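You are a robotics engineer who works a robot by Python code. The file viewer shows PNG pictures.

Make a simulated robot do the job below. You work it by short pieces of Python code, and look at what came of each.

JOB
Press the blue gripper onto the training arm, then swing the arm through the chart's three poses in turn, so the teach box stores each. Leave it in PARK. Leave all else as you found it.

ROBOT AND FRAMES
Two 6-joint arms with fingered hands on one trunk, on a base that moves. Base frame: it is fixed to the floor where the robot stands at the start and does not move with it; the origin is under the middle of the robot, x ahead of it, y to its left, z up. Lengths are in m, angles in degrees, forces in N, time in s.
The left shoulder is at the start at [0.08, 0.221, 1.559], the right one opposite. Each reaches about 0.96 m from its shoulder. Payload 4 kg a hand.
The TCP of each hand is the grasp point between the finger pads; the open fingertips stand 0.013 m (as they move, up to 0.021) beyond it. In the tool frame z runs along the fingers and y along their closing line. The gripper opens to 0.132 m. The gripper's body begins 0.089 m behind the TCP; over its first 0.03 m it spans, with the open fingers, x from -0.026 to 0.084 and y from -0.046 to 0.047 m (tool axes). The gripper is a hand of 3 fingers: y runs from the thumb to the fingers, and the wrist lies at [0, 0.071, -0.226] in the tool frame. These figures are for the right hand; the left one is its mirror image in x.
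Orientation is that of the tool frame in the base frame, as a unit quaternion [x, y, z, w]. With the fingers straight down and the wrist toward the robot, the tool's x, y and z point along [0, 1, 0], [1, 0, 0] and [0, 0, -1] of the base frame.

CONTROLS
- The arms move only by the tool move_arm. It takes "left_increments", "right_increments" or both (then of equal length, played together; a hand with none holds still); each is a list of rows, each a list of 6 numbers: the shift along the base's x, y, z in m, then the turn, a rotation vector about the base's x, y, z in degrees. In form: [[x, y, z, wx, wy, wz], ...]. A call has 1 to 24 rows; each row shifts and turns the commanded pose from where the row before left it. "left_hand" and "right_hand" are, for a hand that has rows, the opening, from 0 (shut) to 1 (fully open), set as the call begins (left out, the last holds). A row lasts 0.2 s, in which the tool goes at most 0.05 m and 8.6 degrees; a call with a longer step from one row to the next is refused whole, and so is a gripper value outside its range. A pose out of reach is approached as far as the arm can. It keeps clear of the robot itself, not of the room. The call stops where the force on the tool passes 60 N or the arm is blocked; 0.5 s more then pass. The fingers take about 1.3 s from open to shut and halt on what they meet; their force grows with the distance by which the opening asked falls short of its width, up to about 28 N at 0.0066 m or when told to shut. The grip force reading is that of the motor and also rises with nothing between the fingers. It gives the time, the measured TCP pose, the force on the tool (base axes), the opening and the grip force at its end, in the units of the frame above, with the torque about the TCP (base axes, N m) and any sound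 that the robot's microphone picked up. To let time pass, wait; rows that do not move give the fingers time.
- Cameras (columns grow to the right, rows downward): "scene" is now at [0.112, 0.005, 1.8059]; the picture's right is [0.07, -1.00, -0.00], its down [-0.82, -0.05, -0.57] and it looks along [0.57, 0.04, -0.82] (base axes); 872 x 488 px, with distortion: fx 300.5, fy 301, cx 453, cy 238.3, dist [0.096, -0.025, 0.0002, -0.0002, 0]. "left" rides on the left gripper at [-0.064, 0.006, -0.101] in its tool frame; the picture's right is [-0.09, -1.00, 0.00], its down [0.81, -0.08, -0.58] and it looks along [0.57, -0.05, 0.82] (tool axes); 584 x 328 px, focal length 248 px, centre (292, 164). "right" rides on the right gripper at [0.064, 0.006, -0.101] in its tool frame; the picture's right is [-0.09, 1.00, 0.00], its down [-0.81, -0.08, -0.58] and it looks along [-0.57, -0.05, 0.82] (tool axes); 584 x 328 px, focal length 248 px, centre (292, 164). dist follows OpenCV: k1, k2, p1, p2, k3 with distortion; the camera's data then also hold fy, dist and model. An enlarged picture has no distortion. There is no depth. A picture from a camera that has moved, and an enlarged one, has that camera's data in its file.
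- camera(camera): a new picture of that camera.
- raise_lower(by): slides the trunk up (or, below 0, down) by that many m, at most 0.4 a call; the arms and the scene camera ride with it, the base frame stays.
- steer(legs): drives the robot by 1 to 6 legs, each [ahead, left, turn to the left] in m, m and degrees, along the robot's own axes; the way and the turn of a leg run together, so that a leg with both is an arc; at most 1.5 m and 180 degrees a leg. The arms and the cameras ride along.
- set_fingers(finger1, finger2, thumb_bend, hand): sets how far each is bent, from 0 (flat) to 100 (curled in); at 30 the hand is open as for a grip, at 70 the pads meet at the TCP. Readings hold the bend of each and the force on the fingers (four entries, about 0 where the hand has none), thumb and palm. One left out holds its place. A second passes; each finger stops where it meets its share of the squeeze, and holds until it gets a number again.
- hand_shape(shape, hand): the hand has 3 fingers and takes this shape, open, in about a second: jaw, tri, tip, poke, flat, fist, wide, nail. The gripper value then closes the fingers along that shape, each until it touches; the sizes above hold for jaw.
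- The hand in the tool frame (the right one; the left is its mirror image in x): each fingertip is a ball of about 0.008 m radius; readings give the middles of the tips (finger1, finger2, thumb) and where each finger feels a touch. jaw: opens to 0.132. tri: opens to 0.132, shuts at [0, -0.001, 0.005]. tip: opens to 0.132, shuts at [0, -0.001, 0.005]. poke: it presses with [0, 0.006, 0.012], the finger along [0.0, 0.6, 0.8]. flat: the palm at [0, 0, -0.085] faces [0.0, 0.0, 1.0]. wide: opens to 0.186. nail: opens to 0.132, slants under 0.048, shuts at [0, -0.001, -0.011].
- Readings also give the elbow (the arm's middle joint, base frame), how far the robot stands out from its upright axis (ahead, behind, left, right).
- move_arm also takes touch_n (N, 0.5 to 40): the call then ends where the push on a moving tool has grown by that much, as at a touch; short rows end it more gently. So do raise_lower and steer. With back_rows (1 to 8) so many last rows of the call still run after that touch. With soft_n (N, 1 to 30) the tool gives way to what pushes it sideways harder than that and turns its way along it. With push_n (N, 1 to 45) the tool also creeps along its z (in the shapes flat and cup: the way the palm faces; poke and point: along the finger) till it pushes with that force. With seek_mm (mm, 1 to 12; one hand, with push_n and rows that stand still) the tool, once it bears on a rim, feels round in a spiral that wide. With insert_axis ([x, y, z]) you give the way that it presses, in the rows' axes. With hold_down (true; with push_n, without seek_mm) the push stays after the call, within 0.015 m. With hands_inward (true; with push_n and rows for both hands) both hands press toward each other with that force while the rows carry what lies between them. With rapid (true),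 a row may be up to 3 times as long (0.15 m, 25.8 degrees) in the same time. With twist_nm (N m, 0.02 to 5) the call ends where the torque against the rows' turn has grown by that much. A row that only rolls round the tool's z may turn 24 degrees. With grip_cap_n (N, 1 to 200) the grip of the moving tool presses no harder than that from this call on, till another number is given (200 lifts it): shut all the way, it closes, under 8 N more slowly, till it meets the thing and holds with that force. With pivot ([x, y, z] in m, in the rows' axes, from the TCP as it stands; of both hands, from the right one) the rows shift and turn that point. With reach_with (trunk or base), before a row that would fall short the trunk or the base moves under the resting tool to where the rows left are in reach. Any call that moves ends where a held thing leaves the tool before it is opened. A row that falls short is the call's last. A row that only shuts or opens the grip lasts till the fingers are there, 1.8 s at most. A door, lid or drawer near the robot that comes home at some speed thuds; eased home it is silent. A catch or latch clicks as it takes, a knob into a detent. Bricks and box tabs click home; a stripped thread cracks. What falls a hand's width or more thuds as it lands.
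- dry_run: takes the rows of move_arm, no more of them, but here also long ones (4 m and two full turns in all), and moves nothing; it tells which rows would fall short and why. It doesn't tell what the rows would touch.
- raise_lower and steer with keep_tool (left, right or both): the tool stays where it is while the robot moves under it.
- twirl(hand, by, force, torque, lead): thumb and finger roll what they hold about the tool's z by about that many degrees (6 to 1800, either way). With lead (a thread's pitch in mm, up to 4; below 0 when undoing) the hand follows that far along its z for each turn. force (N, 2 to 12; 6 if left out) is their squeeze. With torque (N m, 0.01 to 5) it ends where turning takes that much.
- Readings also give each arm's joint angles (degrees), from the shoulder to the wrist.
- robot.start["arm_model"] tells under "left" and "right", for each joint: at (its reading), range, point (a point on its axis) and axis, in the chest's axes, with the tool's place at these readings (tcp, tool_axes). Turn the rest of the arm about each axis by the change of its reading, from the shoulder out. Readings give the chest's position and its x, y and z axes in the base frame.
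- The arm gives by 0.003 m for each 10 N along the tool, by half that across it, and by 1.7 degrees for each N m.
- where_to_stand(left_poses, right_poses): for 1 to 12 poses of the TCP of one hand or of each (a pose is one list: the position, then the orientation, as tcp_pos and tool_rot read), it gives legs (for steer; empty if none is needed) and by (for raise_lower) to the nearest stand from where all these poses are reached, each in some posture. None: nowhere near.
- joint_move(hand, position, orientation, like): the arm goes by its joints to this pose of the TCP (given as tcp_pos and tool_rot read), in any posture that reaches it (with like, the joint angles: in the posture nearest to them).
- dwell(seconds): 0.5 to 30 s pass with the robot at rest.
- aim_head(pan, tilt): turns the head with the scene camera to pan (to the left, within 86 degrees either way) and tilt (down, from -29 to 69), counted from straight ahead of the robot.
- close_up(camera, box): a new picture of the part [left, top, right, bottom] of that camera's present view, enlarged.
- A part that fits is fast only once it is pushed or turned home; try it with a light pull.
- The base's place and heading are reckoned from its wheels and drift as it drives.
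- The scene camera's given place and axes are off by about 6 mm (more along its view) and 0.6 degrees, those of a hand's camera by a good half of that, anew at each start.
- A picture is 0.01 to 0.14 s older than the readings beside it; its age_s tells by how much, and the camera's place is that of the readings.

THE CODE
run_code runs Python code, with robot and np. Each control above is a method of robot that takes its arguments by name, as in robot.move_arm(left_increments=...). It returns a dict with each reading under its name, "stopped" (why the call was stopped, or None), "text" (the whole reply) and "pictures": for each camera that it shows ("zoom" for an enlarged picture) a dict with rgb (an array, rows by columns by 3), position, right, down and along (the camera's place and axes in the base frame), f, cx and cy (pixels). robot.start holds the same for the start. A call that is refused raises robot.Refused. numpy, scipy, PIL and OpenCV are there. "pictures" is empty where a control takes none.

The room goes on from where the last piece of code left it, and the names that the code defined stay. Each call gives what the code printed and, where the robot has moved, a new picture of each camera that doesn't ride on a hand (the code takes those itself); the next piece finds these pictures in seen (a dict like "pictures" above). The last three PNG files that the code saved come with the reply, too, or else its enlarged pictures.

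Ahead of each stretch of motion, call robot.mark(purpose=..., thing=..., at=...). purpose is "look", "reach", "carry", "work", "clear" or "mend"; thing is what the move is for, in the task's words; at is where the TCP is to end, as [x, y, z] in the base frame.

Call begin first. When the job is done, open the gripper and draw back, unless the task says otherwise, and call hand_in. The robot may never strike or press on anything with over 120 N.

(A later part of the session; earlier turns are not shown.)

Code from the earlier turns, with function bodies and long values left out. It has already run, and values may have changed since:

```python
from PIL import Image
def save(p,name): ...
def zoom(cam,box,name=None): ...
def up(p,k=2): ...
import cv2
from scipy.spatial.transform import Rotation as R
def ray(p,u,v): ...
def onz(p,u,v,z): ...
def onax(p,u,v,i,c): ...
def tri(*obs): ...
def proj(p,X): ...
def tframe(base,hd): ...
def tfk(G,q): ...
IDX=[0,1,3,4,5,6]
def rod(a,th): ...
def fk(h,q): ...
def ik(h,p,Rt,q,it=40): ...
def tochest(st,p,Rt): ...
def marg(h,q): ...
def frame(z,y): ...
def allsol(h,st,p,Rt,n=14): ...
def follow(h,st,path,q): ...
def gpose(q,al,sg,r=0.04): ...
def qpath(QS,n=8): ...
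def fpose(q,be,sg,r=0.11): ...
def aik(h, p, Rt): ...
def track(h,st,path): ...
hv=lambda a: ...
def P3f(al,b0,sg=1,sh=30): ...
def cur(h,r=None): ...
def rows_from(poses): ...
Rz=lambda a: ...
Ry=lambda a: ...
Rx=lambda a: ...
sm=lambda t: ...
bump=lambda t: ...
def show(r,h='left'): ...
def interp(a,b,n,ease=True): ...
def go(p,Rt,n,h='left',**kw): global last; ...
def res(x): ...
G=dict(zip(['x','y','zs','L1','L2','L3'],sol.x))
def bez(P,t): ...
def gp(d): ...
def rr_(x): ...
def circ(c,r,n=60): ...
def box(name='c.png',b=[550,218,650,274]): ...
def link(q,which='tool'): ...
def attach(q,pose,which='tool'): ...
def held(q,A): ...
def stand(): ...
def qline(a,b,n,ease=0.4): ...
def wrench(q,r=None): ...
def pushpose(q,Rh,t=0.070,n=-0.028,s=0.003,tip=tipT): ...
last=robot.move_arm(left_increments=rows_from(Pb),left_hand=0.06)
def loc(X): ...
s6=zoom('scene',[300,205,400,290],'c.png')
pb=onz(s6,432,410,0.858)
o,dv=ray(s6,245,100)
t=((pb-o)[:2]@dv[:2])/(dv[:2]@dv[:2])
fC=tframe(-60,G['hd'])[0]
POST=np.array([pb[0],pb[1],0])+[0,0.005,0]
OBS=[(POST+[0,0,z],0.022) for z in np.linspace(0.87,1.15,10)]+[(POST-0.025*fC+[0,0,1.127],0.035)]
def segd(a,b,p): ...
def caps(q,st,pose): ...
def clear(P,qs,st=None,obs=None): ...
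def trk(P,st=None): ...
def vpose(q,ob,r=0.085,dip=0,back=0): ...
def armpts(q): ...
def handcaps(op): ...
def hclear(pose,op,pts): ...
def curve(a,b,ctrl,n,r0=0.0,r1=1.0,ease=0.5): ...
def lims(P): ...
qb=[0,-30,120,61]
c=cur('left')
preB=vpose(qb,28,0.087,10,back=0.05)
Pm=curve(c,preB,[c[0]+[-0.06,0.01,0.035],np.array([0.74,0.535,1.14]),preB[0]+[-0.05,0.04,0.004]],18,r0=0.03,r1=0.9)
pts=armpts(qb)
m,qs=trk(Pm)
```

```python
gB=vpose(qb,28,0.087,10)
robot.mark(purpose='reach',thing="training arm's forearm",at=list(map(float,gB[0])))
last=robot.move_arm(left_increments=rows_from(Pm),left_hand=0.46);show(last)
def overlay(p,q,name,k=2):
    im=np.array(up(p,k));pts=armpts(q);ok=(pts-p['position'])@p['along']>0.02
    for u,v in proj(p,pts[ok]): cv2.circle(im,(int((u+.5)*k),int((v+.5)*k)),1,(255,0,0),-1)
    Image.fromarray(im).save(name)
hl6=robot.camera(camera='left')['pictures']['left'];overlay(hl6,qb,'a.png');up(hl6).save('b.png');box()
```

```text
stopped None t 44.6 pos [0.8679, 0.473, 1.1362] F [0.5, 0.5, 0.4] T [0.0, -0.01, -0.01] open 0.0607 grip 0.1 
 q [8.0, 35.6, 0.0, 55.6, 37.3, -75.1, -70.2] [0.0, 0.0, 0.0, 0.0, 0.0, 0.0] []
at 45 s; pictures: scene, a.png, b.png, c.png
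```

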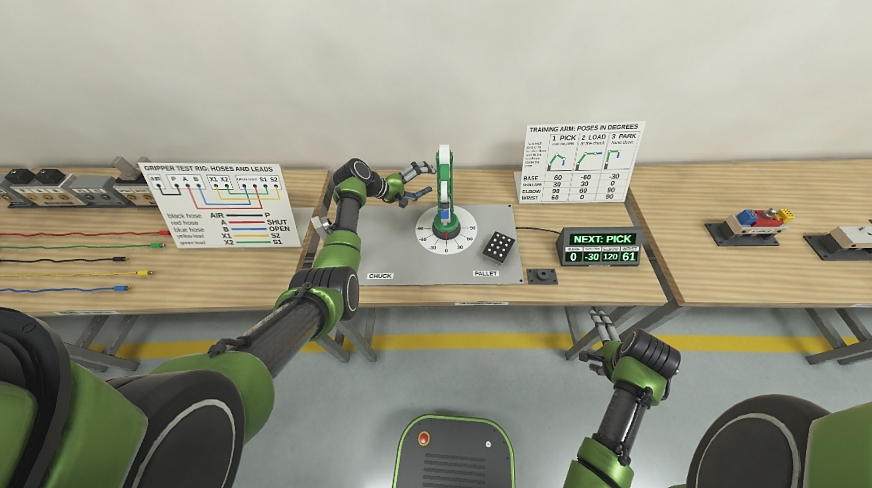

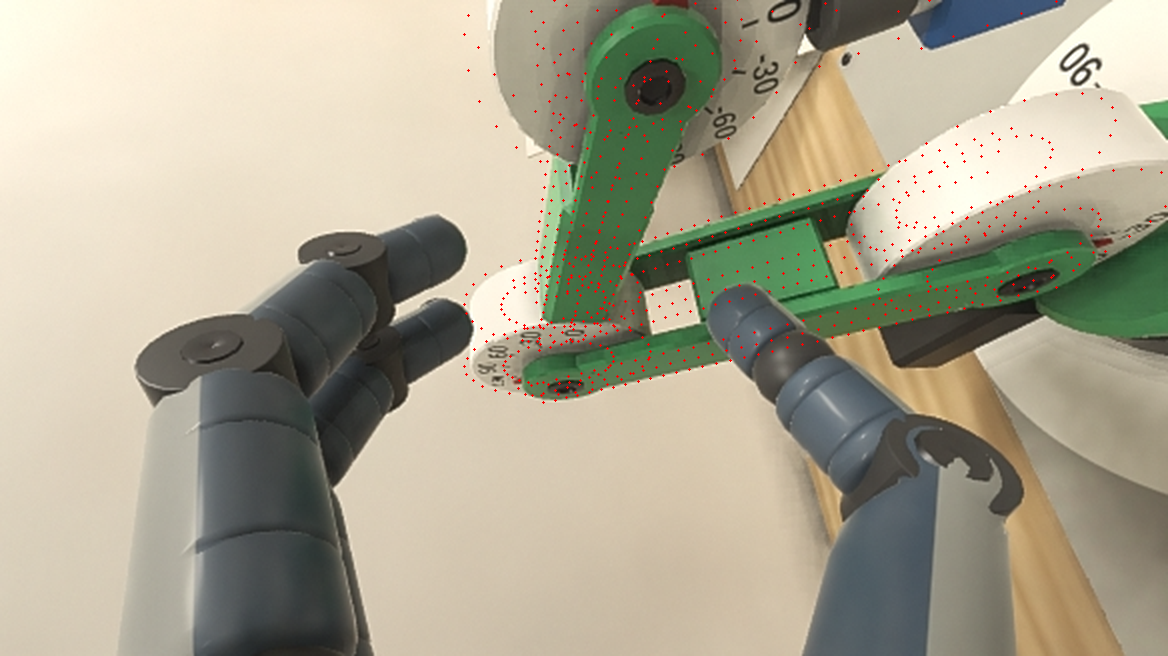

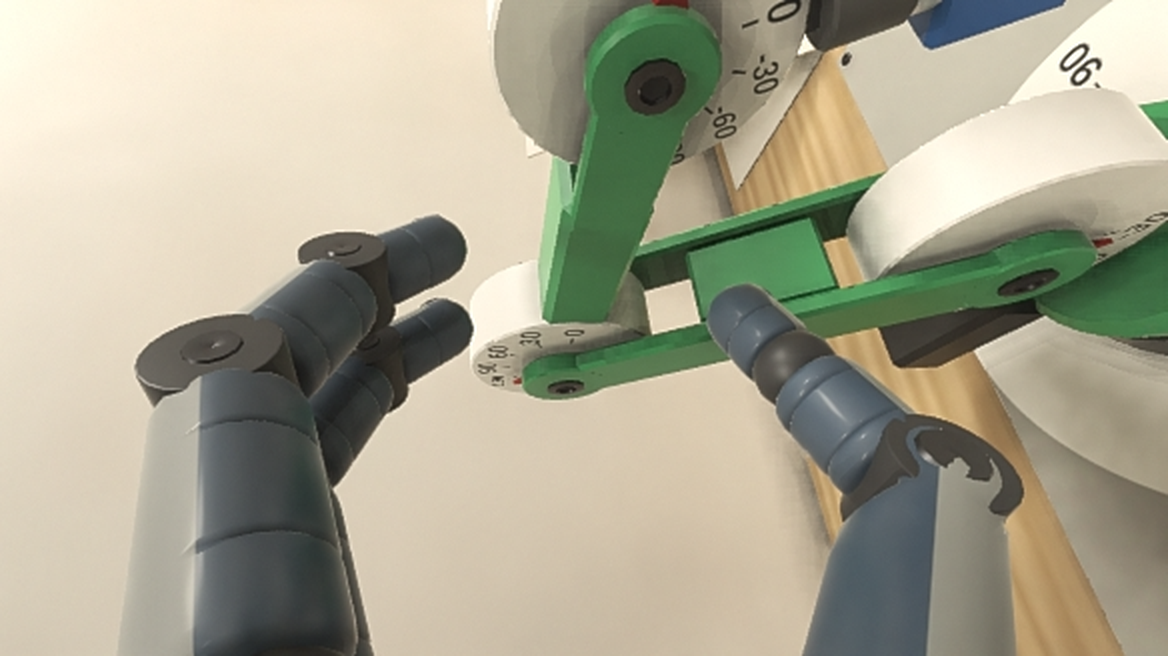

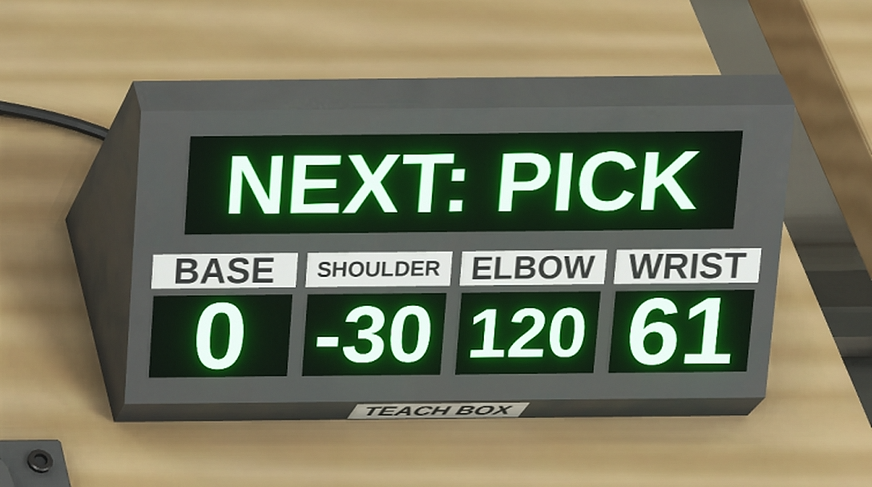

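```python
gB=vpose(qb,28,0.087,10,back=0.001)
go(*gB,4,left_hand=0.40)
last=robot.move_arm(left_increments=[[0]*6],left_hand=0.0);show(last);print(last['left_fingertips'])
AB=attach(qb,cur('left'),'fore');print(AB[0])
hl7=robot.camera(camera='left')['pictures']['left'];up(hl7).save('a.png')
```

```text
stopped None t 46.2 pos [0.8918, 0.4325, 1.1256] F [-1.0, -0.5, 0.3] T [0.01, 0.01, 0.04] open 0.0521 grip 0.1 
 q [3.8, 41.1, 0.0, 44.6, 37.1, -68.7, -70.0] [0.0, 0.1, 0.0, 0.0, 0.0, 0.0] []
stopped None t 48.5 pos [0.8938, 0.4322, 1.1254] F [2.5, -2.5, 0.9] T [-0.13, -0.12, 0.02] open 0.0238 grip 28.2 
 q [3.8, 41.1, 0.0, 44.5, 37.4, -68.4, -70.2] [12.8, 14.6, 0.0, 0.0, 27.3, 0.0] []
[[-0.0124, 0.019, 0.0046], [0.0119, 0.0191, 0.0058], [0.0004, -0.0191, 0.0026]]
[ 0.001  -0.0031 -0.062 ]
at 48 s; pictures: scene, a.png
```

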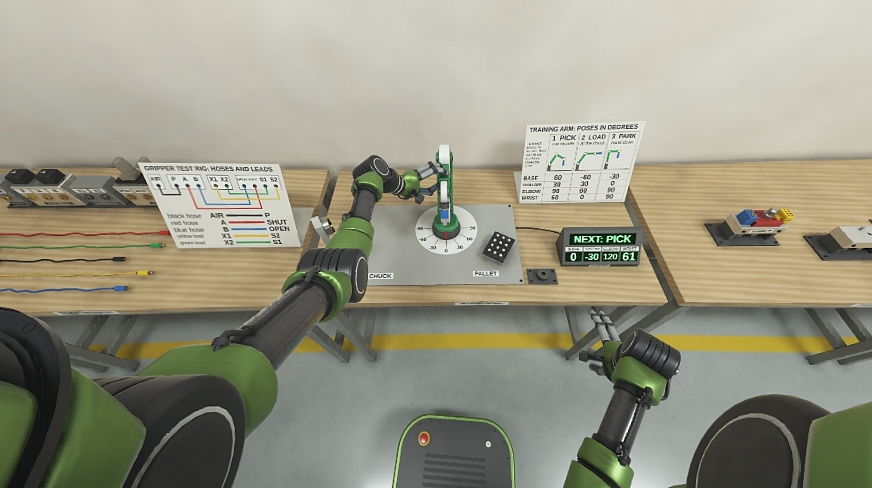

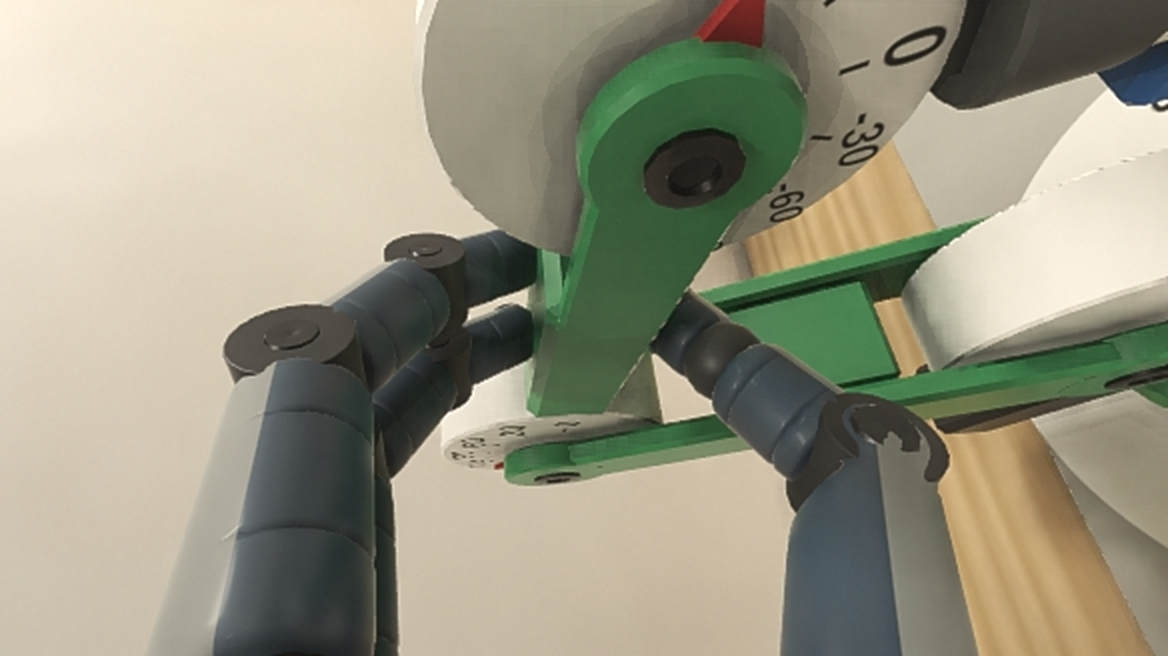

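```python
qP=[60,30,90,61];Q=qline(qb,qP,18,0.3);P=[held(q,AB) for q in Q];print(lims(P))
robot.mark(purpose='work',thing='training arm to PICK',at=list(map(float,P[-1][0])))
last=robot.move_arm(left_increments=rows_from(P[:5]),touch_n=26);show(last);print(Q[4],wrench(Q[4]),last['left_fingertips'],P[4][0])
hl8=robot.camera(camera='left')['pictures']['left'];up(hl8).save('a.png');box()
```

```text
(np.float64(0.014), np.float64(4.3))
stopped None t 50.5 pos [0.8656, 0.4284, 1.1315] F [10.8, 6.4, -4.7] T [-0.02, -0.23, -0.18] open 0.0246 grip 28.4 
 q [0.7, 25.0, 0.0, 70.8, 29.7, -63.6, -54.4] [13.1, 11.6, 0.1, 0.0, 30.5, 0.0] []
[ 11.6049 -18.3951 114.1975  61.    ] {'base': -0.34, 'sh': -1.62, 'el': 0.72, 'wr': -0.16, 'grip': 0.22} [[-0.0114, 0.0166, 0.0036], [0.0119, 0.0181, 0.0057], [0.0, -0.0205, 0.0043]] [0.8617 0.4237 1.1314]
at 50 s; pictures: scene, a.png, c.png
```

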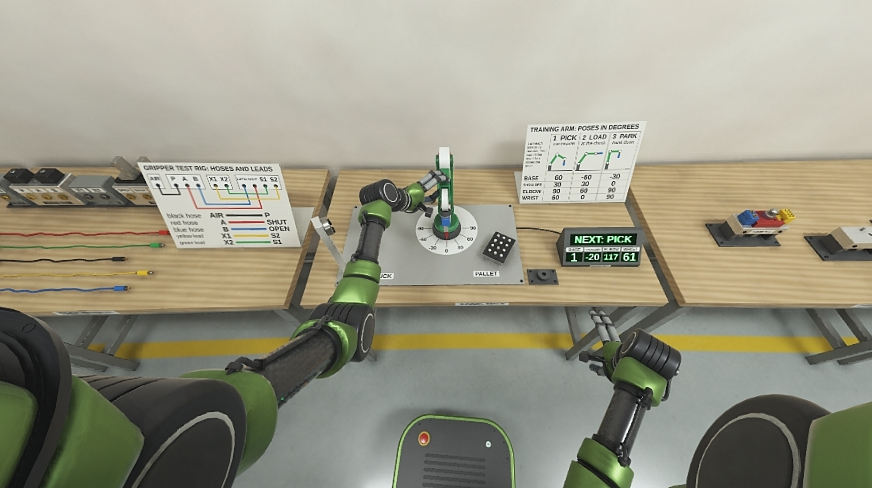

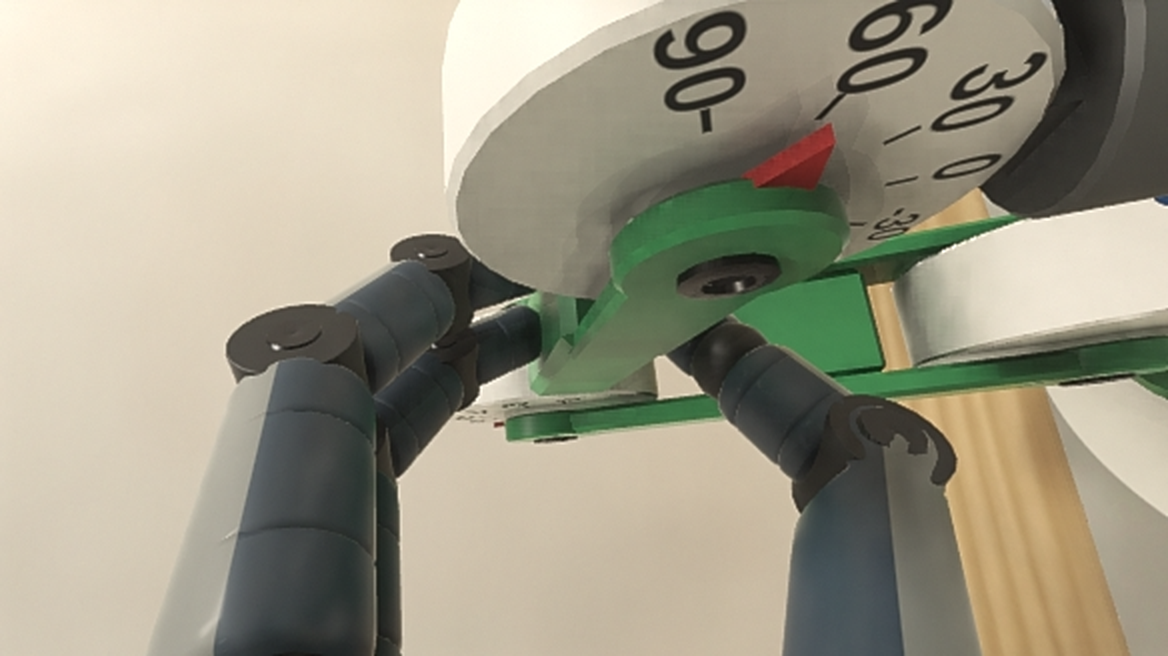

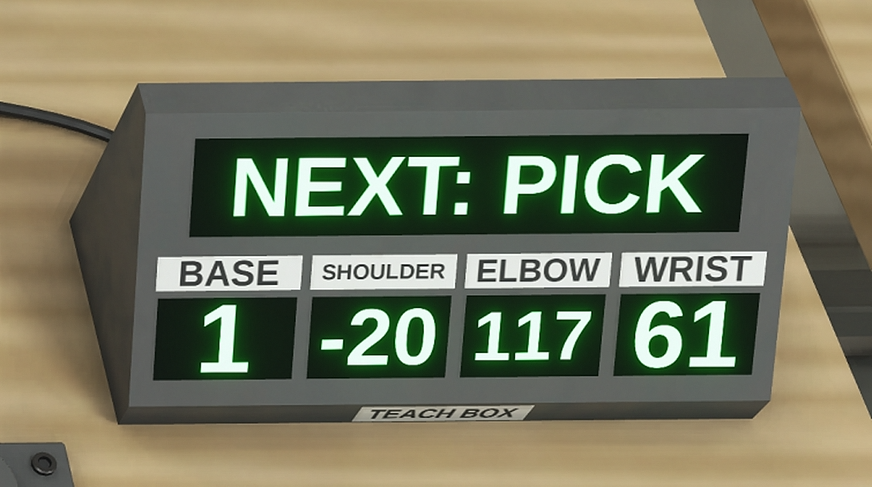

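```python
qn=[1,-20,117,61];A2=attach(qn,cur('left'),'fore');print(A2[0],AB[0],np.degrees(R.from_matrix(A2[1]@AB[1].T).as_rotvec()))
print(hclear(cur('left'),0.024,armpts(qn)), np.linalg.norm(armpts(qn)-(cur('left')[0]+cur('left')[1]@[-0.066,0.006,-0.101]),axis=1).min())
def blendA(Aa,Ab,t):
    rv=R.from_matrix(Ab[1]@Aa[1].T).as_rotvec();return Aa[0]+(Ab[0]-Aa[0])*t,R.from_rotvec(rv*t).as_matrix()@Aa[1],Aa[2]
A3=(A2[0],AB[1],'fore')
n=18;ts=np.linspace(0,1,n+1);te=0.7*ts+0.3*sm(ts)
Q=[bez([qn,[1,6,104,61],[20,27,92,61],[56,28.5,91,61]],t) for t in te]
P=[held(q,blendA(A2,A3,sm(np.clip(t/0.75,0,1)))) for q,t in zip(Q,te)];print(lims(P))
m,qs=trk(P);print(m,qs[::3].round(),clear(P,qs).min())
last=robot.move_arm(left_increments=rows_from(P));show(last);print(Q[-1],wrench(Q[-1]),last['left_fingertips'],P[-1][0])
hl8=robot.camera(camera='left')['pictures']['left'];up(hl8).save('a.png');box()
```

```text
[-0.0026 -0.0017 -0.0618] [ 0.001  -0.0031 -0.062 ] [-10.5589  -0.919   -1.3966]
(-0.002, 6) 0.03650721529647319
(np.float64(0.014), np.float64(5.0))
52.121353375009406 [[  1.  26.  69.  30. -63. -55.]
 [  0.  19.  77.  30. -59. -56.]
 [ -2.  12.  84.  28. -52. -57.]
 [ -8.   5.  88.  19. -42. -47.]
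 [-19.   4.  86. -12. -34. -14.]
 [-31.  11.  76. -46. -43.  27.]
 [-37.  24.  55. -59. -56.  50.]] 0.091
stopped None t 54.7 pos [0.8045, 0.2884, 1.087] F [5.4, 11.0, -1.6] T [0.02, -0.17, 0.0] open 0.0234 grip 28.1 
 q [-37.4, 23.1, 0.0, 57.1, -59.2, -56.3, 50.5] [9.5, 12.8, 0.0, 0.0, 30.6, 0.0] []
[56.  28.5 91.  61. ] {'base': -0.2, 'sh': -1.06, 'el': 0.74, 'wr': -0.37, 'grip': 0.1} [[-0.0122, 0.0169, 0.0045], [0.0123, 0.0173, 0.0061], [0.0, -0.0205, 0.0043]] [0.8087 0.2877 1.0875]
at 55 s; pictures: scene, a.png, c.png
```

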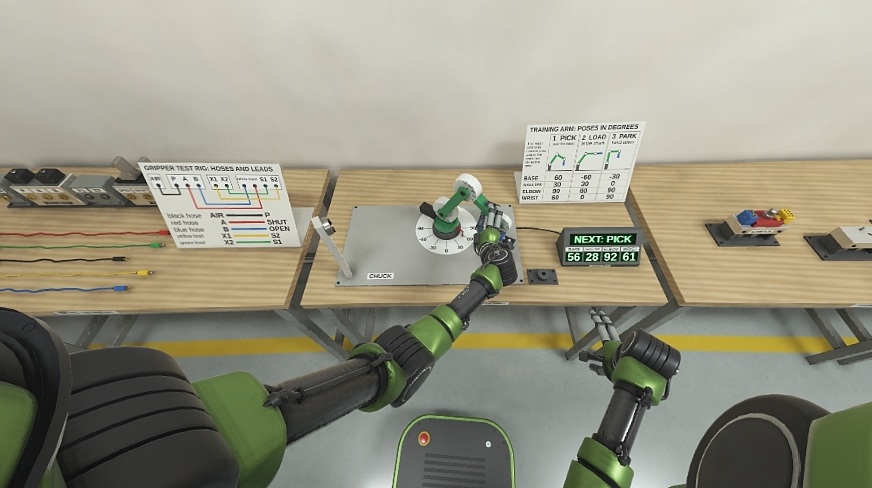

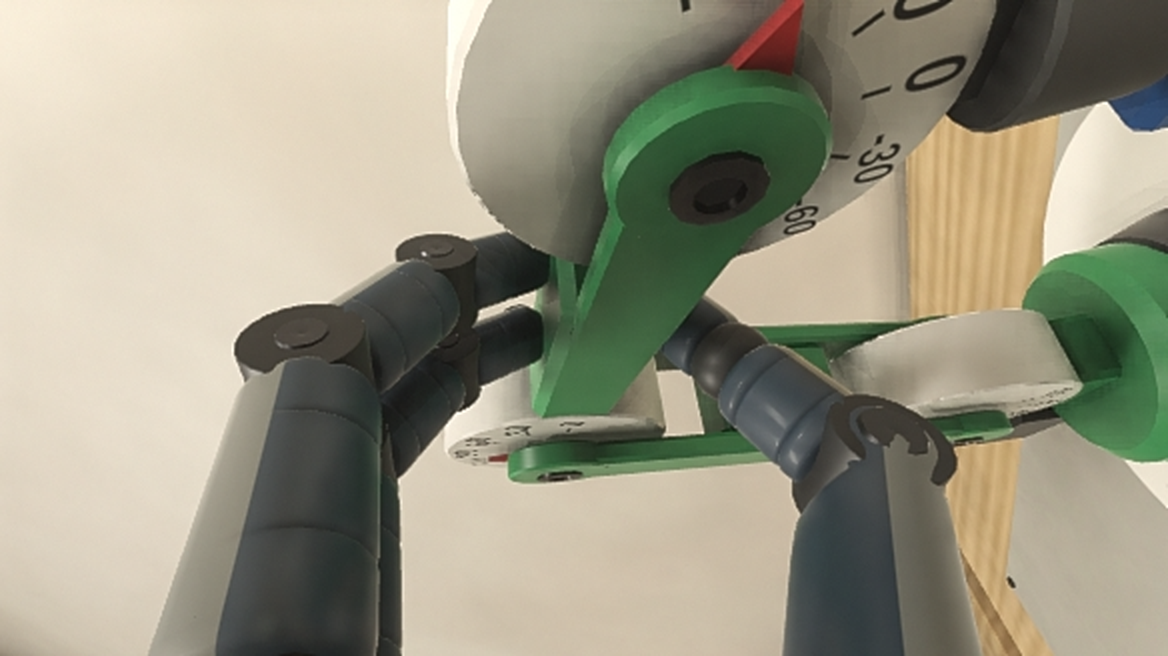

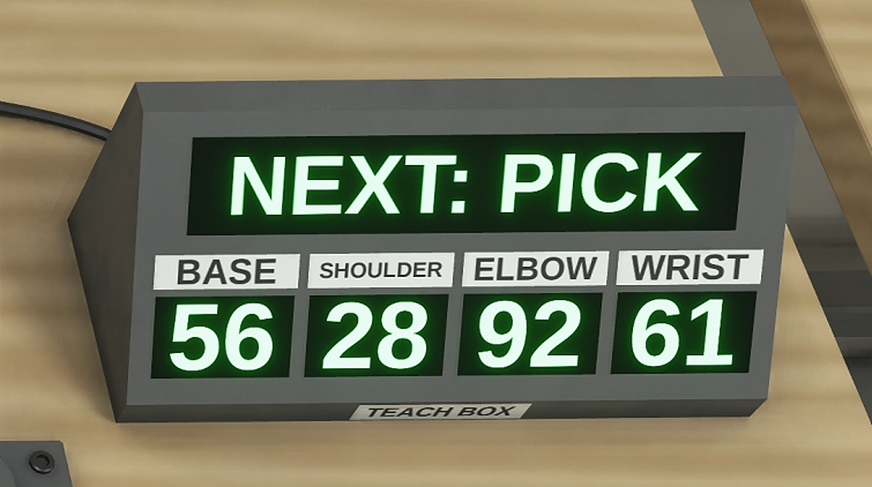

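```python
def nudge(qn,qt,n=3,which='fore'):
    global last
    A=attach(qn,cur('left'),which);P=[held(q,A) for q in qline(qn,qt,n)]
    last=robot.move_arm(left_increments=rows_from(P));show(last);print(wrench(qt))
nudge([56,28,92,61],[60,30,90,61])
last=robot.dwell(seconds=1.5);show(last);box()
```

```text
stopped None t 55.9 pos [0.8129, 0.2796, 1.0835] F [4.8, 12.5, -2.6] T [0.02, -0.2, 0.03] open 0.0234 grip 28.0 
 q [-38.9, 28.5, 0.0, 48.1, -61.8, -59.2, 57.2] [9.8, 12.5, 0.0, 0.0, 30.5, 0.1] []
{'base': -0.24, 'sh': -0.96, 'el': 0.88, 'wr': -0.46, 'grip': 0.11}
stopped None t 57.4 pos [0.8131, 0.2793, 1.0834] F [2.7, 12.2, -2.3] T [0.03, -0.2, -0.02] open 0.0234 grip 27.9 
 q [-38.9, 28.6, 0.0, 48.0, -61.7, -59.1, 57.2] [9.8, 12.8, 0.0, 0.0, 30.4, 0.1] []
at 57 s; pictures: scene, c.png
```

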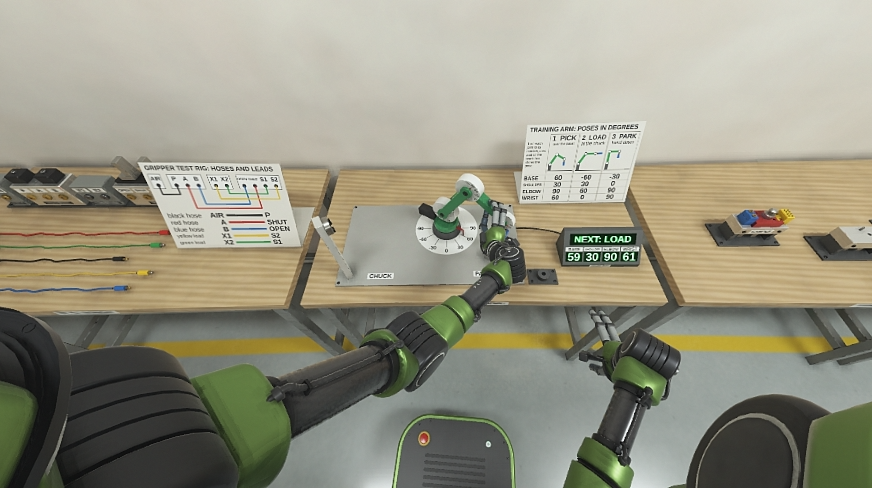

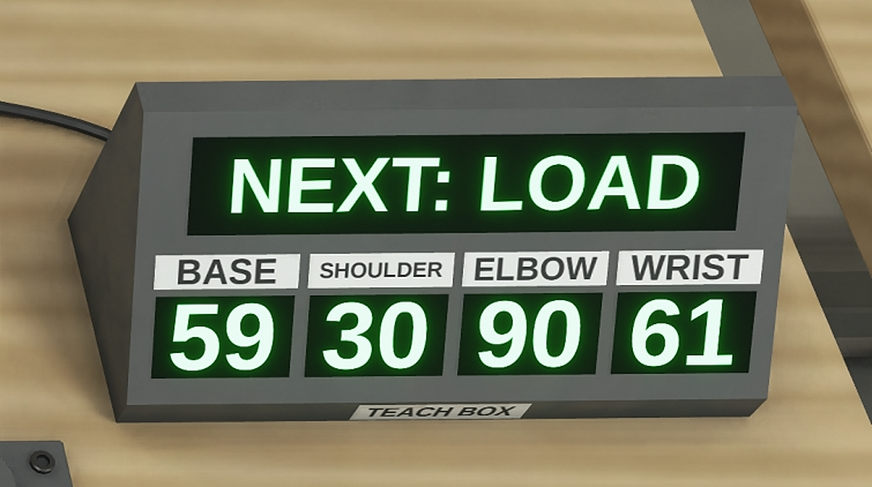

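```python
def dpose(q,be,r=0.115,back=0):
    p,Rt=fpose(q,be,1,r);return p-(0.004+back)*Rt[:,2],Rt
for b0 in (0,10,20,30):
  for be in (105,115,125):
    Qd=qpath([[b0,30,60,0],[-60,30,60,0],[-30,0,90,0]],5);Pd=[dpose(q,be) for q in Qd]
    m,qs=trk(Pd)
    print(b0,be,round(m),None if qs is None else (qs[[0,5,10]].round().tolist(),clear(Pd,qs).min()),hclear(Pd[0],0.06,armpts(Qd[0])))
def cpose(q,ypitch,ob,op,t=0.068,n=0.0285,s=-0.002,dip=10,back=0):
    k=tfk(G,q);o,Rl=link(q);upv=np.array([0,0,1.]);y=np.cos(np.radians(ypitch))*upv+np.sin(np.radians(ypitch))*k['f']
    w=np.cross(k['s'],y)
    z=np.cos(np.radians(ob))*k['s']-np.sin(np.radians(ob))*w;z=np.cos(np.radians(dip))*z-np.sin(np.radians(dip))*y
    Rt=frame(z,y);return o+Rl@np.array([n,s,t])-Rt@np.array([0,-(op/2+0.009),0.004])-back*z,Rt
for b0 in (0,10,20):
  for yp in (15,30):
   for ob in (10,25):
    Qc=qline([b0,30,60,61],[b0,30,60,0],4);Pc=[cpose(q,yp,ob,0.10) for q in Qc];m,qs=trk(Pc)
    print(b0,yp,ob,round(m),qs[[0,4]].round().tolist(),clear(Pc,qs).min(),[hclear(p,0.10,armpts(q)) for p,q in zip(Pc,Qc)])
```

```text
0 105 -2 ([[-26.0, 26.0, 90.0, -47.0, -117.0, -76.0], [4.0, 25.0, 90.0, -9.0, -74.0, -145.0], [-13.0, 32.0, 84.0, -36.0, -91.0, -105.0]], np.float64(0.053)) (0.014, 0)
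0 115 3 ([[-29.0, 20.0, 95.0, -50.0, -112.0, -69.0], [8.0, 22.0, 93.0, 0.0, -69.0, -144.0], [-13.0, 25.0, 92.0, -34.0, -85.0, -101.0]], np.float64(0.032)) (0.014, 0)
0 125 9 ([[-31.0, 15.0, 99.0, -54.0, -106.0, -62.0], [11.0, 19.0, 94.0, 10.0, -63.0, -144.0], [-12.0, 19.0, 97.0, -32.0, -77.0, -95.0]], np.float64(0.011)) (0.008, 11)
10 105 -9 ([[-29.0, 31.0, 80.0, -46.0, -124.0, -63.0], [4.0, 25.0, 90.0, -9.0, -74.0, -145.0], [-13.0, 32.0, 84.0, -36.0, -91.0, -105.0]], np.float64(0.053)) (0.014, 0)
10 115 -4 ([[-32.0, 27.0, 85.0, -51.0, -119.0, -58.0], [8.0, 22.0, 93.0, 0.0, -69.0, -144.0], [-13.0, 25.0, 92.0, -34.0, -85.0, -101.0]], np.float64(0.032)) (0.014, 0)
10 125 0 ([[-35.0, 22.0, 89.0, -56.0, -115.0, -51.0], [11.0, 19.0, 94.0, 10.0, -63.0, -144.0], [-12.0, 19.0, 97.0, -32.0, -77.0, -95.0]], np.float64(0.011)) (0.008, 11)
20 105 -13 ([[-31.0, 39.0, 67.0, -41.0, -128.0, -49.0], [4.0, 25.0, 90.0, -9.0, -74.0, -145.0], [-13.0, 32.0, 84.0, -36.0, -91.0, -105.0]], np.float64(0.053)) (0.014, 0)
20 115 -10 ([[-34.0, 35.0, 72.0, -48.0, -125.0, -44.0], [8.0, 22.0, 93.0, 0.0, -69.0, -144.0], [-13.0, 25.0, 92.0, -34.0, -85.0, -101.0]], np.float64(0.032)) (0.014, 0)
20 125 -6 ([[-37.0, 31.0, 75.0, -54.0, -121.0, -38.0], [11.0, 19.0, 94.0, 10.0, -63.0, -144.0], [-12.0, 19.0, 97.0, -32.0, -77.0, -95.0]], np.float64(0.011)) (0.008, 11)
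30 105 -13 ([[-32.0, 48.0, 50.0, -33.0, -128.0, -31.0], [4.0, 25.0, 90.0, -9.0, -74.0, -145.0], [-13.0, 32.0, 84.0, -36.0, -91.0, -105.0]], np.float64(0.053)) (0.014, 0)
30 115 -11 ([[-36.0, 45.0, 54.0, -41.0, -126.0, -27.0], [8.0, 22.0, 93.0, 0.0, -69.0, -144.0], [-13.0, 25.0, 92.0, -34.0, -85.0, -101.0]], np.float64(0.032)) (0.014, 0)
30 125 -9 ([[-39.0, 42.0, 55.0, -47.0, -124.0, -22.0], [11.0, 19.0, 94.0, 10.0, -63.0, -144.0], [-12.0, 19.0, 97.0, -32.0, -77.0, -95.0]], np.float64(0.011)) (0.008, 11)
0 15 10 28 [[5.0, 1.0, 99.0, 40.0, -80.0, -86.0], [6.0, -7.0, 115.0, 40.0, -87.0, -81.0]] 0.101 [(-0.0, 6), (-0.001, 6), (-0.001, 6), (-0.001, 6), (-0.001, 6)]
0 15 25 27 [[3.0, -7.0, 105.0, 38.0, -68.0, -73.0], [2.0, -15.0, 120.0, 36.0, -73.0, -69.0]] 0.138 [(-0.0, 6), (-0.0, 6), (-0.001, 6), (-0.001, 6), (-0.001, 6)]
0 30 10 30 [[5.0, -5.0, 101.0, 44.0, -67.0, -99.0], [6.0, -14.0, 117.0, 43.0, -72.0, -94.0]] 0.119 [(-0.001, 6), (-0.001, 6), (-0.001, 6), (-0.001, 6), (-0.001, 6)]
0 30 25 29 [[3.0, -11.0, 103.0, 46.0, -52.0, -90.0], [2.0, -21.0, 118.0, 43.0, -56.0, -84.0]] 0.153 [(-0.0, 6), (-0.001, 6), (-0.001, 6), (-0.001, 6), (-0.001, 6)]
10 15 10 29 [[-4.0, -3.0, 103.0, 33.0, -69.0, -70.0], [-8.0, -11.0, 118.0, 29.0, -74.0, -63.0]] 0.16 [(-0.0, 6), (-0.001, 6), (-0.001, 6), (-0.001, 6), (-0.001, 6)]
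10 15 25 26 [[-9.0, -9.0, 107.0, 25.0, -56.0, -52.0], [-15.0, -17.0, 121.0, 19.0, -60.0, -44.0]] 0.199 [(-0.0, 6), (-0.0, 6), (-0.001, 6), (-0.001, 6), (-0.001, 6)]
10 30 10 28 [[-6.0, -9.0, 105.0, 32.0, -53.0, -80.0], [-10.0, -17.0, 119.0, 27.0, -57.0, -72.0]] 0.18 [(-0.001, 6), (-0.001, 6), (-0.001, 6), (-0.001, 6), (-0.001, 6)]
10 30 25 28 [[-12.0, -14.0, 105.0, 24.0, -37.0, -61.0], [-18.0, -22.0, 119.0, 14.0, -40.0, -49.0]] 0.214 [(-0.0, 6), (-0.001, 6), (-0.001, 6), (-0.001, 6), (-0.001, 6)]
20 15 10 30 [[-15.0, -4.0, 104.0, 20.0, -60.0, -50.0], [-22.0, -9.0, 117.0, 14.0, -65.0, -40.0]] 0.218 [(-0.0, 6), (-0.001, 6), (-0.001, 6), (-0.001, 6), (-0.001, 6)]
20 15 25 29 [[-22.0, -8.0, 106.0, 5.0, -51.0, -25.0], [-31.0, -13.0, 118.0, -3.0, -58.0, -15.0]] 0.257 [(-0.0, 6), (-0.0, 6), (-0.001, 6), (-0.001, 6), (-0.001, 6)]
20 30 10 30 [[-19.0, -8.0, 104.0, 11.0, -45.0, -52.0], [-27.0, -14.0, 117.0, 2.0, -51.0, -40.0]] 0.24 [(-0.001, 6), (-0.001, 6), (-0.001, 6), (-0.001, 6), (-0.001, 6)]
20 30 25 33 [[-26.0, -11.0, 102.0, -11.0, -34.0, -19.0], [-36.0, -16.0, 114.0, -21.0, -44.0, -7.0]] 0.271 [(-0.0, 6), (-0.001, 6), (-0.001, 6), (-0.001, 6), (-0.001, 6)]
at 57 s; pictures: none, as the robot has not moved
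```

```python
qn=[59,30,90,61];A4=attach(qn,cur('left'),'fore');print(A4[0],np.degrees(R.from_matrix(A4[1]@AB[1].T).as_rotvec()))
n=15;ts=np.linspace(0,1,n+1);te=0.65*ts+0.35*sm(ts)
Q=[bez([qn,[40,30,68,61],[-6,30,60,61]],t) for t in te];P=[held(q,A4) for q in Q];print(lims(P))
m,qs=trk(P);print(m,qs[::3].round(),clear(P,qs))
assert m>5 and clear(P,qs).min()>0.04
robot.mark(purpose='work',thing='training arm toward LOAD',at=list(map(float,P[-1][0])))
last=robot.move_arm(left_increments=rows_from(P));show(last);print(Q[-1],wrench(Q[-1]),last['left_fingertips'],P[-1][0])
hl8=robot.camera(camera='left')['pictures']['left'];up(hl8).save('a.png');box()
```

```text
[-0.0024 -0.0026 -0.0599] [-1.1884 -0.4588 -0.5498]
(np.float64(0.018), np.float64(5.9))
27.294893401217806 [[-39.  29.  46. -62. -59.  58.]
 [-37.  19.  67. -48. -56.  42.]
 [-31.   9.  86. -25. -53.  17.]
 [-19.   3.  98.   4. -57. -16.]
 [ -4.   4.  99.  27. -73. -46.]
 [  7.  11.  92.  36. -88. -65.]] [0.342 0.339 0.335 0.331 0.328 0.32  0.302 0.281 0.257 0.23  0.201 0.172 0.143 0.116 0.092 0.072]
stopped None t 60.9 pos [0.7122, 0.4301, 1.13] F [4.0, -0.9, -9.7] T [-0.11, 0.03, 0.09] open 0.0233 grip 28.2 
 q [6.0, 10.9, 0.0, 93.1, 36.5, -88.2, -64.2] [9.2, 11.3, 0.0, 0.1, 30.6, 0.1] []
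[-6. 30. 60. 61.] {'base': 0.25, 'sh': 1.07, 'el': 0.83, 'wr': -0.63, 'grip': -0.03} [[-0.0122, 0.0169, 0.0045], [0.0123, 0.0173, 0.0061], [0.0, -0.0205, 0.0043]] [0.7121 0.4376 1.1288]
at 61 s; pictures: scene, a.png, c.png
```

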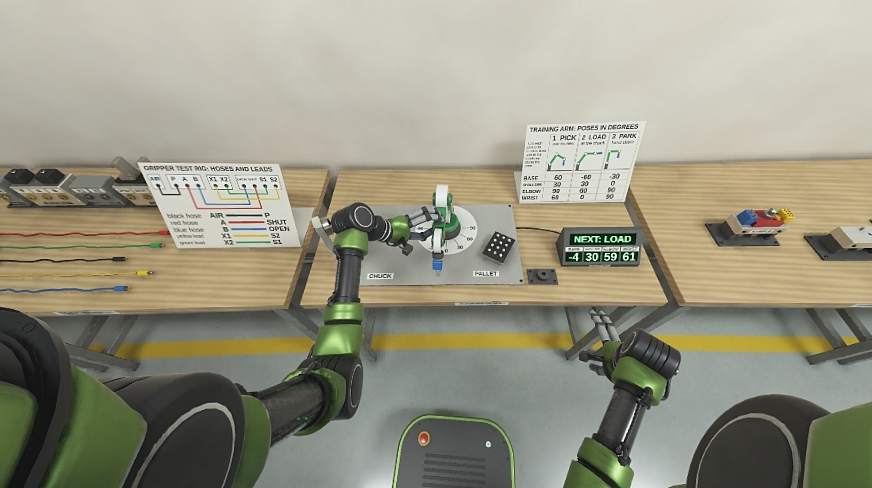

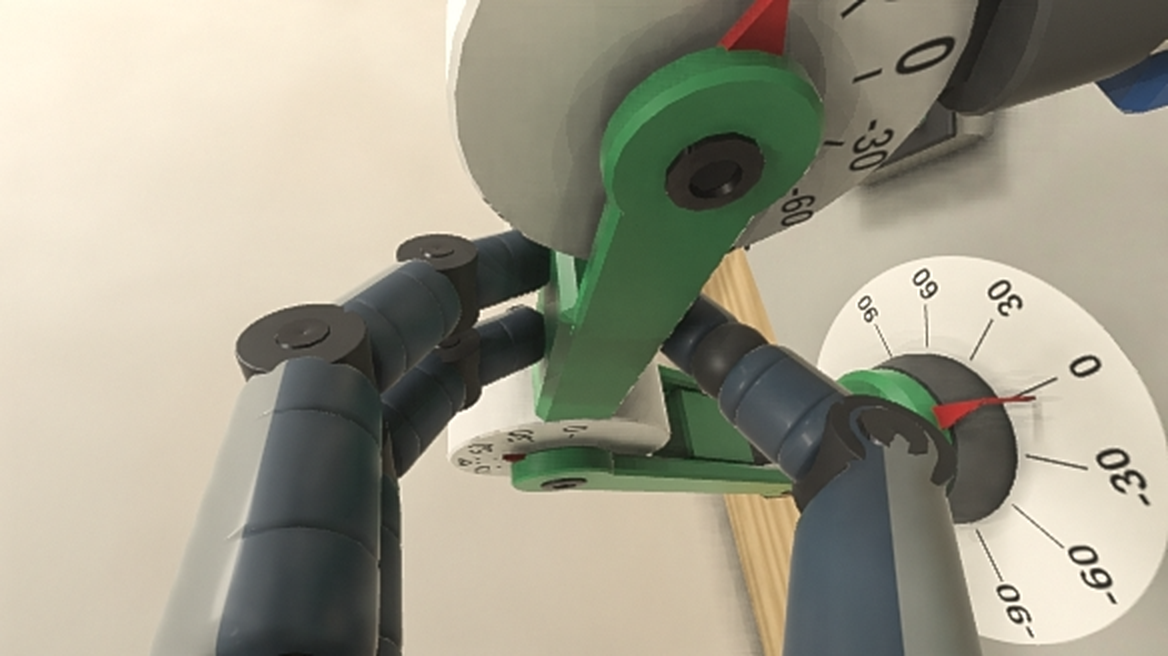

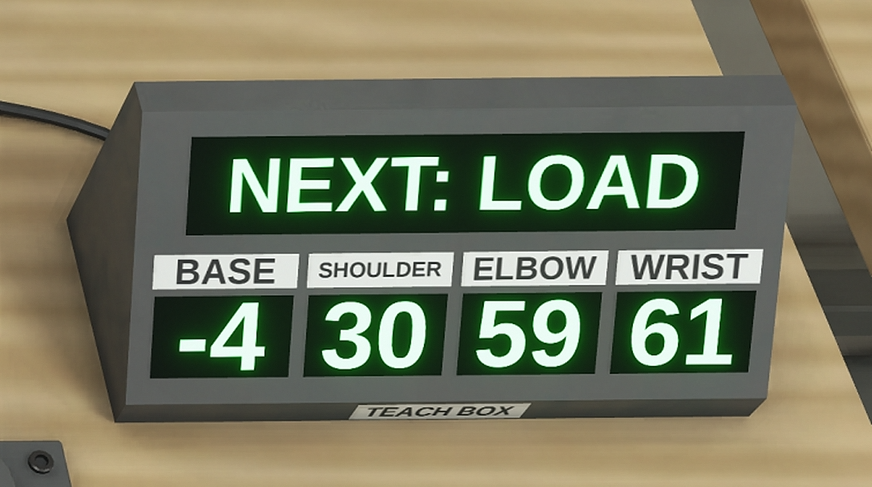

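```python
qc=[-4,30,59,61];c=cur('left');OP=0.105
preC=cpose(qc,22,22,OP,n=0.036);kk=tfk(G,qc)
mid=(c[0]+preC[0])/2-0.03*kk['s']+[0,0,0.012]
Pm=[c,c,c]+curve(c,preC,[mid],8)[1:];pts=armpts(qc)
print(lims(Pm),[hclear(p,min(OP,0.024+0.02*i),pts) for i,p in enumerate(Pm)])
Qc=qline(qc,[-4,30,59,1.5],10)
Pc=[preC]+[cpose(q,22-10*i/10,22,OP) for i,q in enumerate(Qc)][1:]
print([hclear(p,OP,armpts(q)) for p,q in zip(Pc,Qc)])
m,qs=trk(Pm+Pc);print(m,qs[::3].round(),clear(Pm+Pc,qs).min())
print(robot.dry_run(left_increments=rows_from(Pm+Pc[1:]))['text'])
```

```text
(np.float64(0.014), np.float64(3.4)) [(-0.002, 6), (0.008, 6), (0.018, 6), (0.025, 0), (0.025, 0), (0.017, 0), (0.011, 0), (0.007, 0), (0.008, 3), (0.006, 3), (0.007, 6)]
[(0.007, 6), (-0.0, 6), (-0.0, 6), (-0.0, 6), (-0.001, 6), (-0.001, 6), (-0.001, 6), (-0.001, 6), (-0.001, 6), (-0.001, 6), (-0.001, 6)]
27.157534079225215 [[  6.  12.  91.  36. -88. -65.]
 [  7.  10.  93.  37. -87. -67.]
 [  9.   3.  98.  40. -81. -77.]
 [  9.  -3. 101.  44. -72. -87.]
 [  8.  -6. 103.  44. -71. -88.]
 [  9.  -8. 108.  43. -75. -85.]
 [  9. -10. 113.  42. -80. -80.]
 [  9. -10. 117.  41. -86. -76.]] 0.074
every row is in reach
left fingertips at the last pose, as now bent (base frame): [[0.56, 0.413, 1.175], [0.582, 0.422, 1.18], [0.577, 0.424, 1.141]]
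at 61 s; pictures: scene
```

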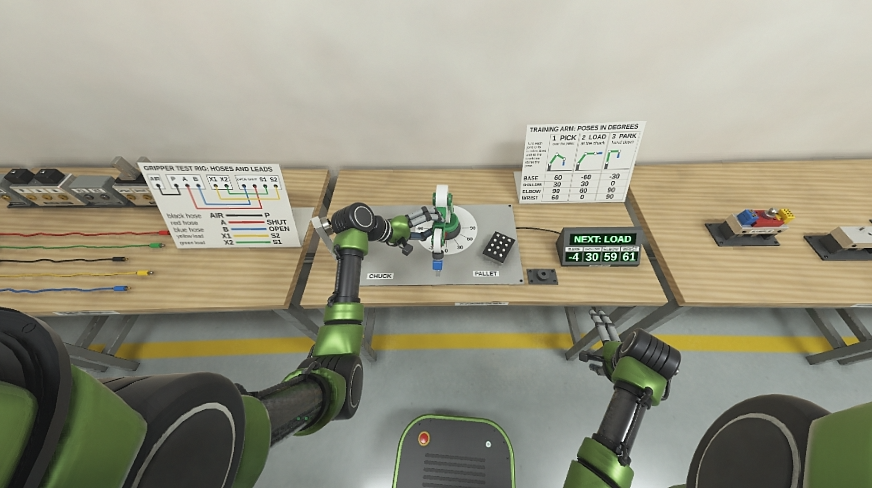

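```python
OP=0.118
preC=cpose(qc,26,22,OP,n=0.038)
mid=(c[0]+preC[0])/2-0.04*kk['s']+[0,0,0.012]
Pm=[c,c,c]+curve(c,preC,[mid],8)[1:]
cl=[hclear(p,min(OP,0.024+0.02*i),pts) for i,p in enumerate(Pm)];print(lims(Pm),cl)
assert min(x[0] for x in cl[2:])>=0.008
robot.mark(purpose='reach',thing="training arm's wrist",at=list(map(float,preC[0])))
last=robot.move_arm(left_increments=rows_from(Pm),left_hand=0.89);show(last);print(preC[0],last['left_fingertips'])
hl9=robot.camera(camera='left')['pictures']['left'];overlay(hl9,qc,'a.png');box()
def sz(X,w=30,name='b.png'):
    sc=robot.camera(camera='scene')['pictures']['scene'];u,v=proj(sc,X);return zoom('scene',[int(u-w),int(v-w*0.56),int(u+w),int(v+w*0.56)],name)
s7=sz(kk['W']+0.04*kk['t'],50)
```

```text
(np.float64(0.015), np.float64(3.9)) [(-0.002, 6), (0.008, 6), (0.018, 6), (0.025, 0), (0.025, 0), (0.024, 0), (0.019, 0), (0.017, 0), (0.017, 6), (0.012, 6), (0.008, 7)]
stopped None t 65.8 pos [0.6216, 0.4224, 1.1148] F [0.6, 0.1, 0.2] T [0.01, -0.03, -0.04] open 0.1188 grip 0.0 
 q [7.9, -6.8, 0.0, 102.7, 46.3, -65.7, -92.8] [0.0, 0.1, 0.0, 0.0, 0.1, 0.0] []
[0.6239 0.4232 1.1132] [[-0.0118, 0.0665, 0.0049], [0.0119, 0.0666, 0.0057], [-0.0002, -0.0682, 0.0041]]
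at 66 s; pictures: scene, a.png, c.png, b.png
```

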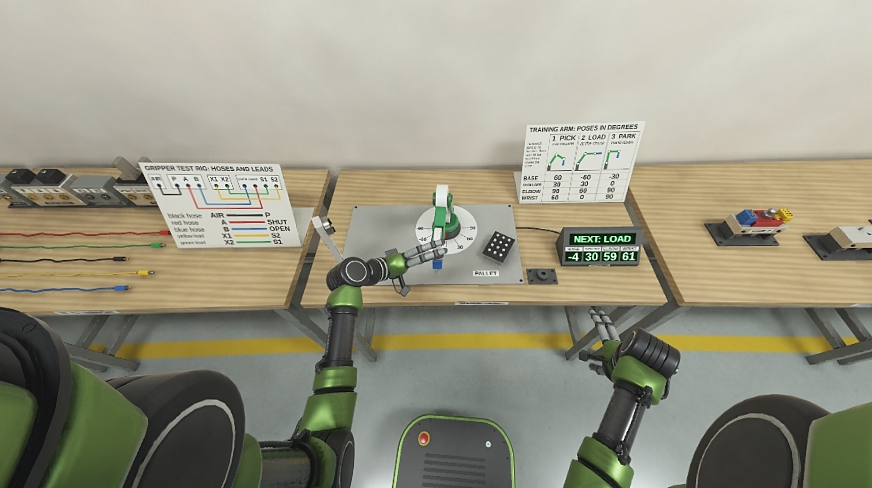

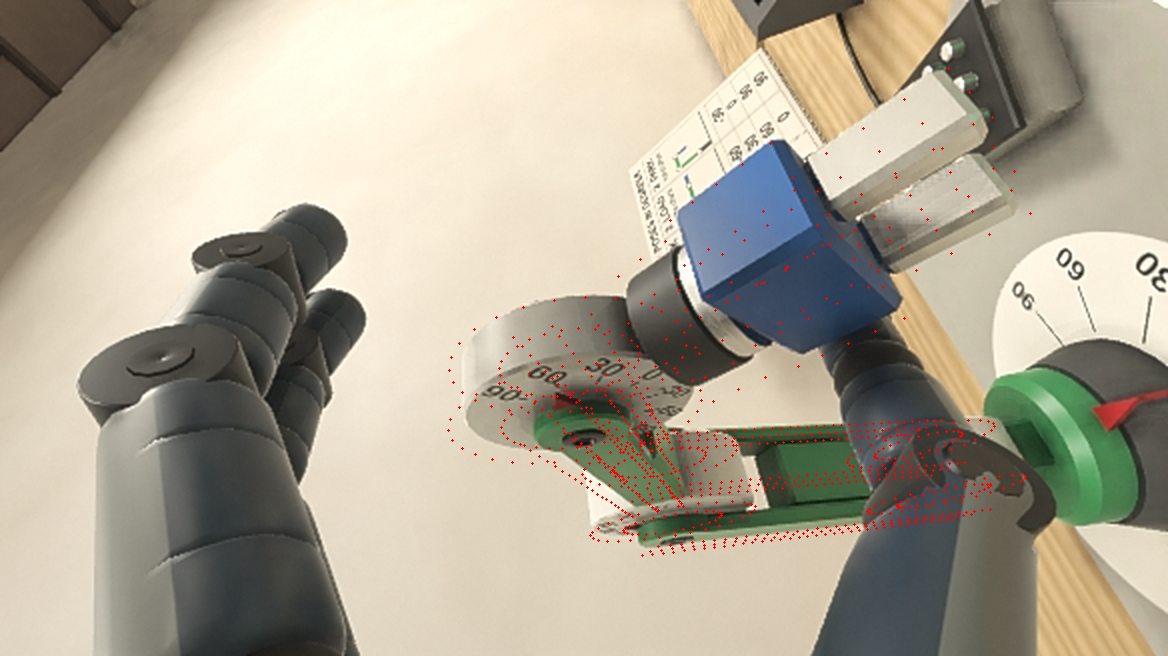

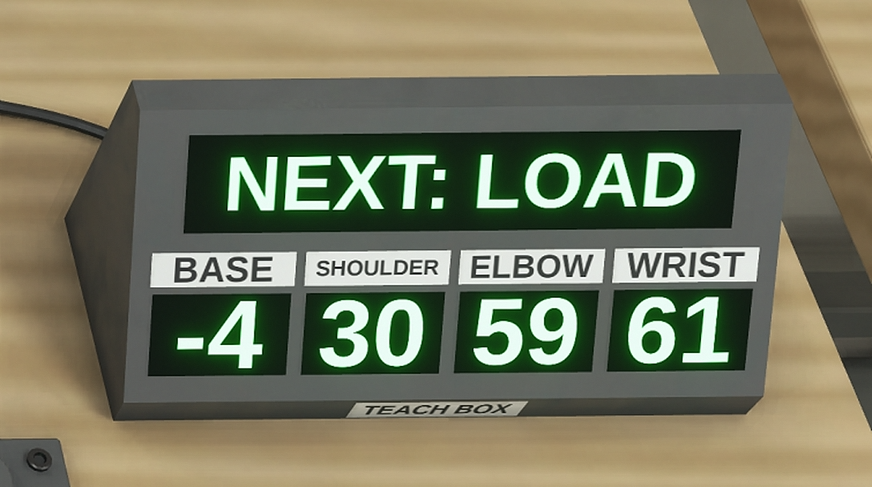

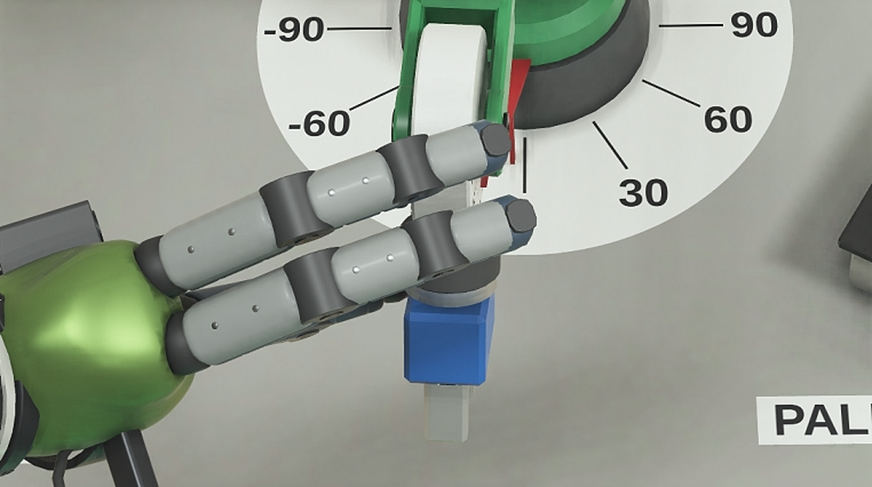

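```python
Qc=qline(qc,[-4,30,59,3],10)
Pc=[cur('left')]+[cpose(q,26-12*i/10,22,OP,s=0.0) for i,q in enumerate(Qc)][1:]
robot.mark(purpose='work',thing="training arm's wrist to 0",at=list(map(float,Pc[-1][0])))
last=robot.move_arm(left_increments=rows_from(Pc));show(last);print(Pc[-1][0],wrench(Qc[-1]))
hl9=robot.camera(camera='left')['pictures']['left'];overlay(hl9,Qc[-1],'a.png');box()
```

```text
stopped None t 68.3 pos [0.5716, 0.4222, 1.1637] F [1.7, -0.8, -2.1] T [-0.03, -0.01, 0.03] open 0.1187 grip 0.1 
 q [9.0, -10.8, 0.0, 118.2, 41.5, -83.8, -77.7] [0.1, 0.1, 0.0, 0.0, 1.9, 0.0] []
[0.5716 0.4211 1.1645] {'base': 0.3, 'sh': 0.35, 'el': 0.43, 'wr': 0.12, 'grip': 0.01}
at 68 s; pictures: scene, a.png, c.png
```

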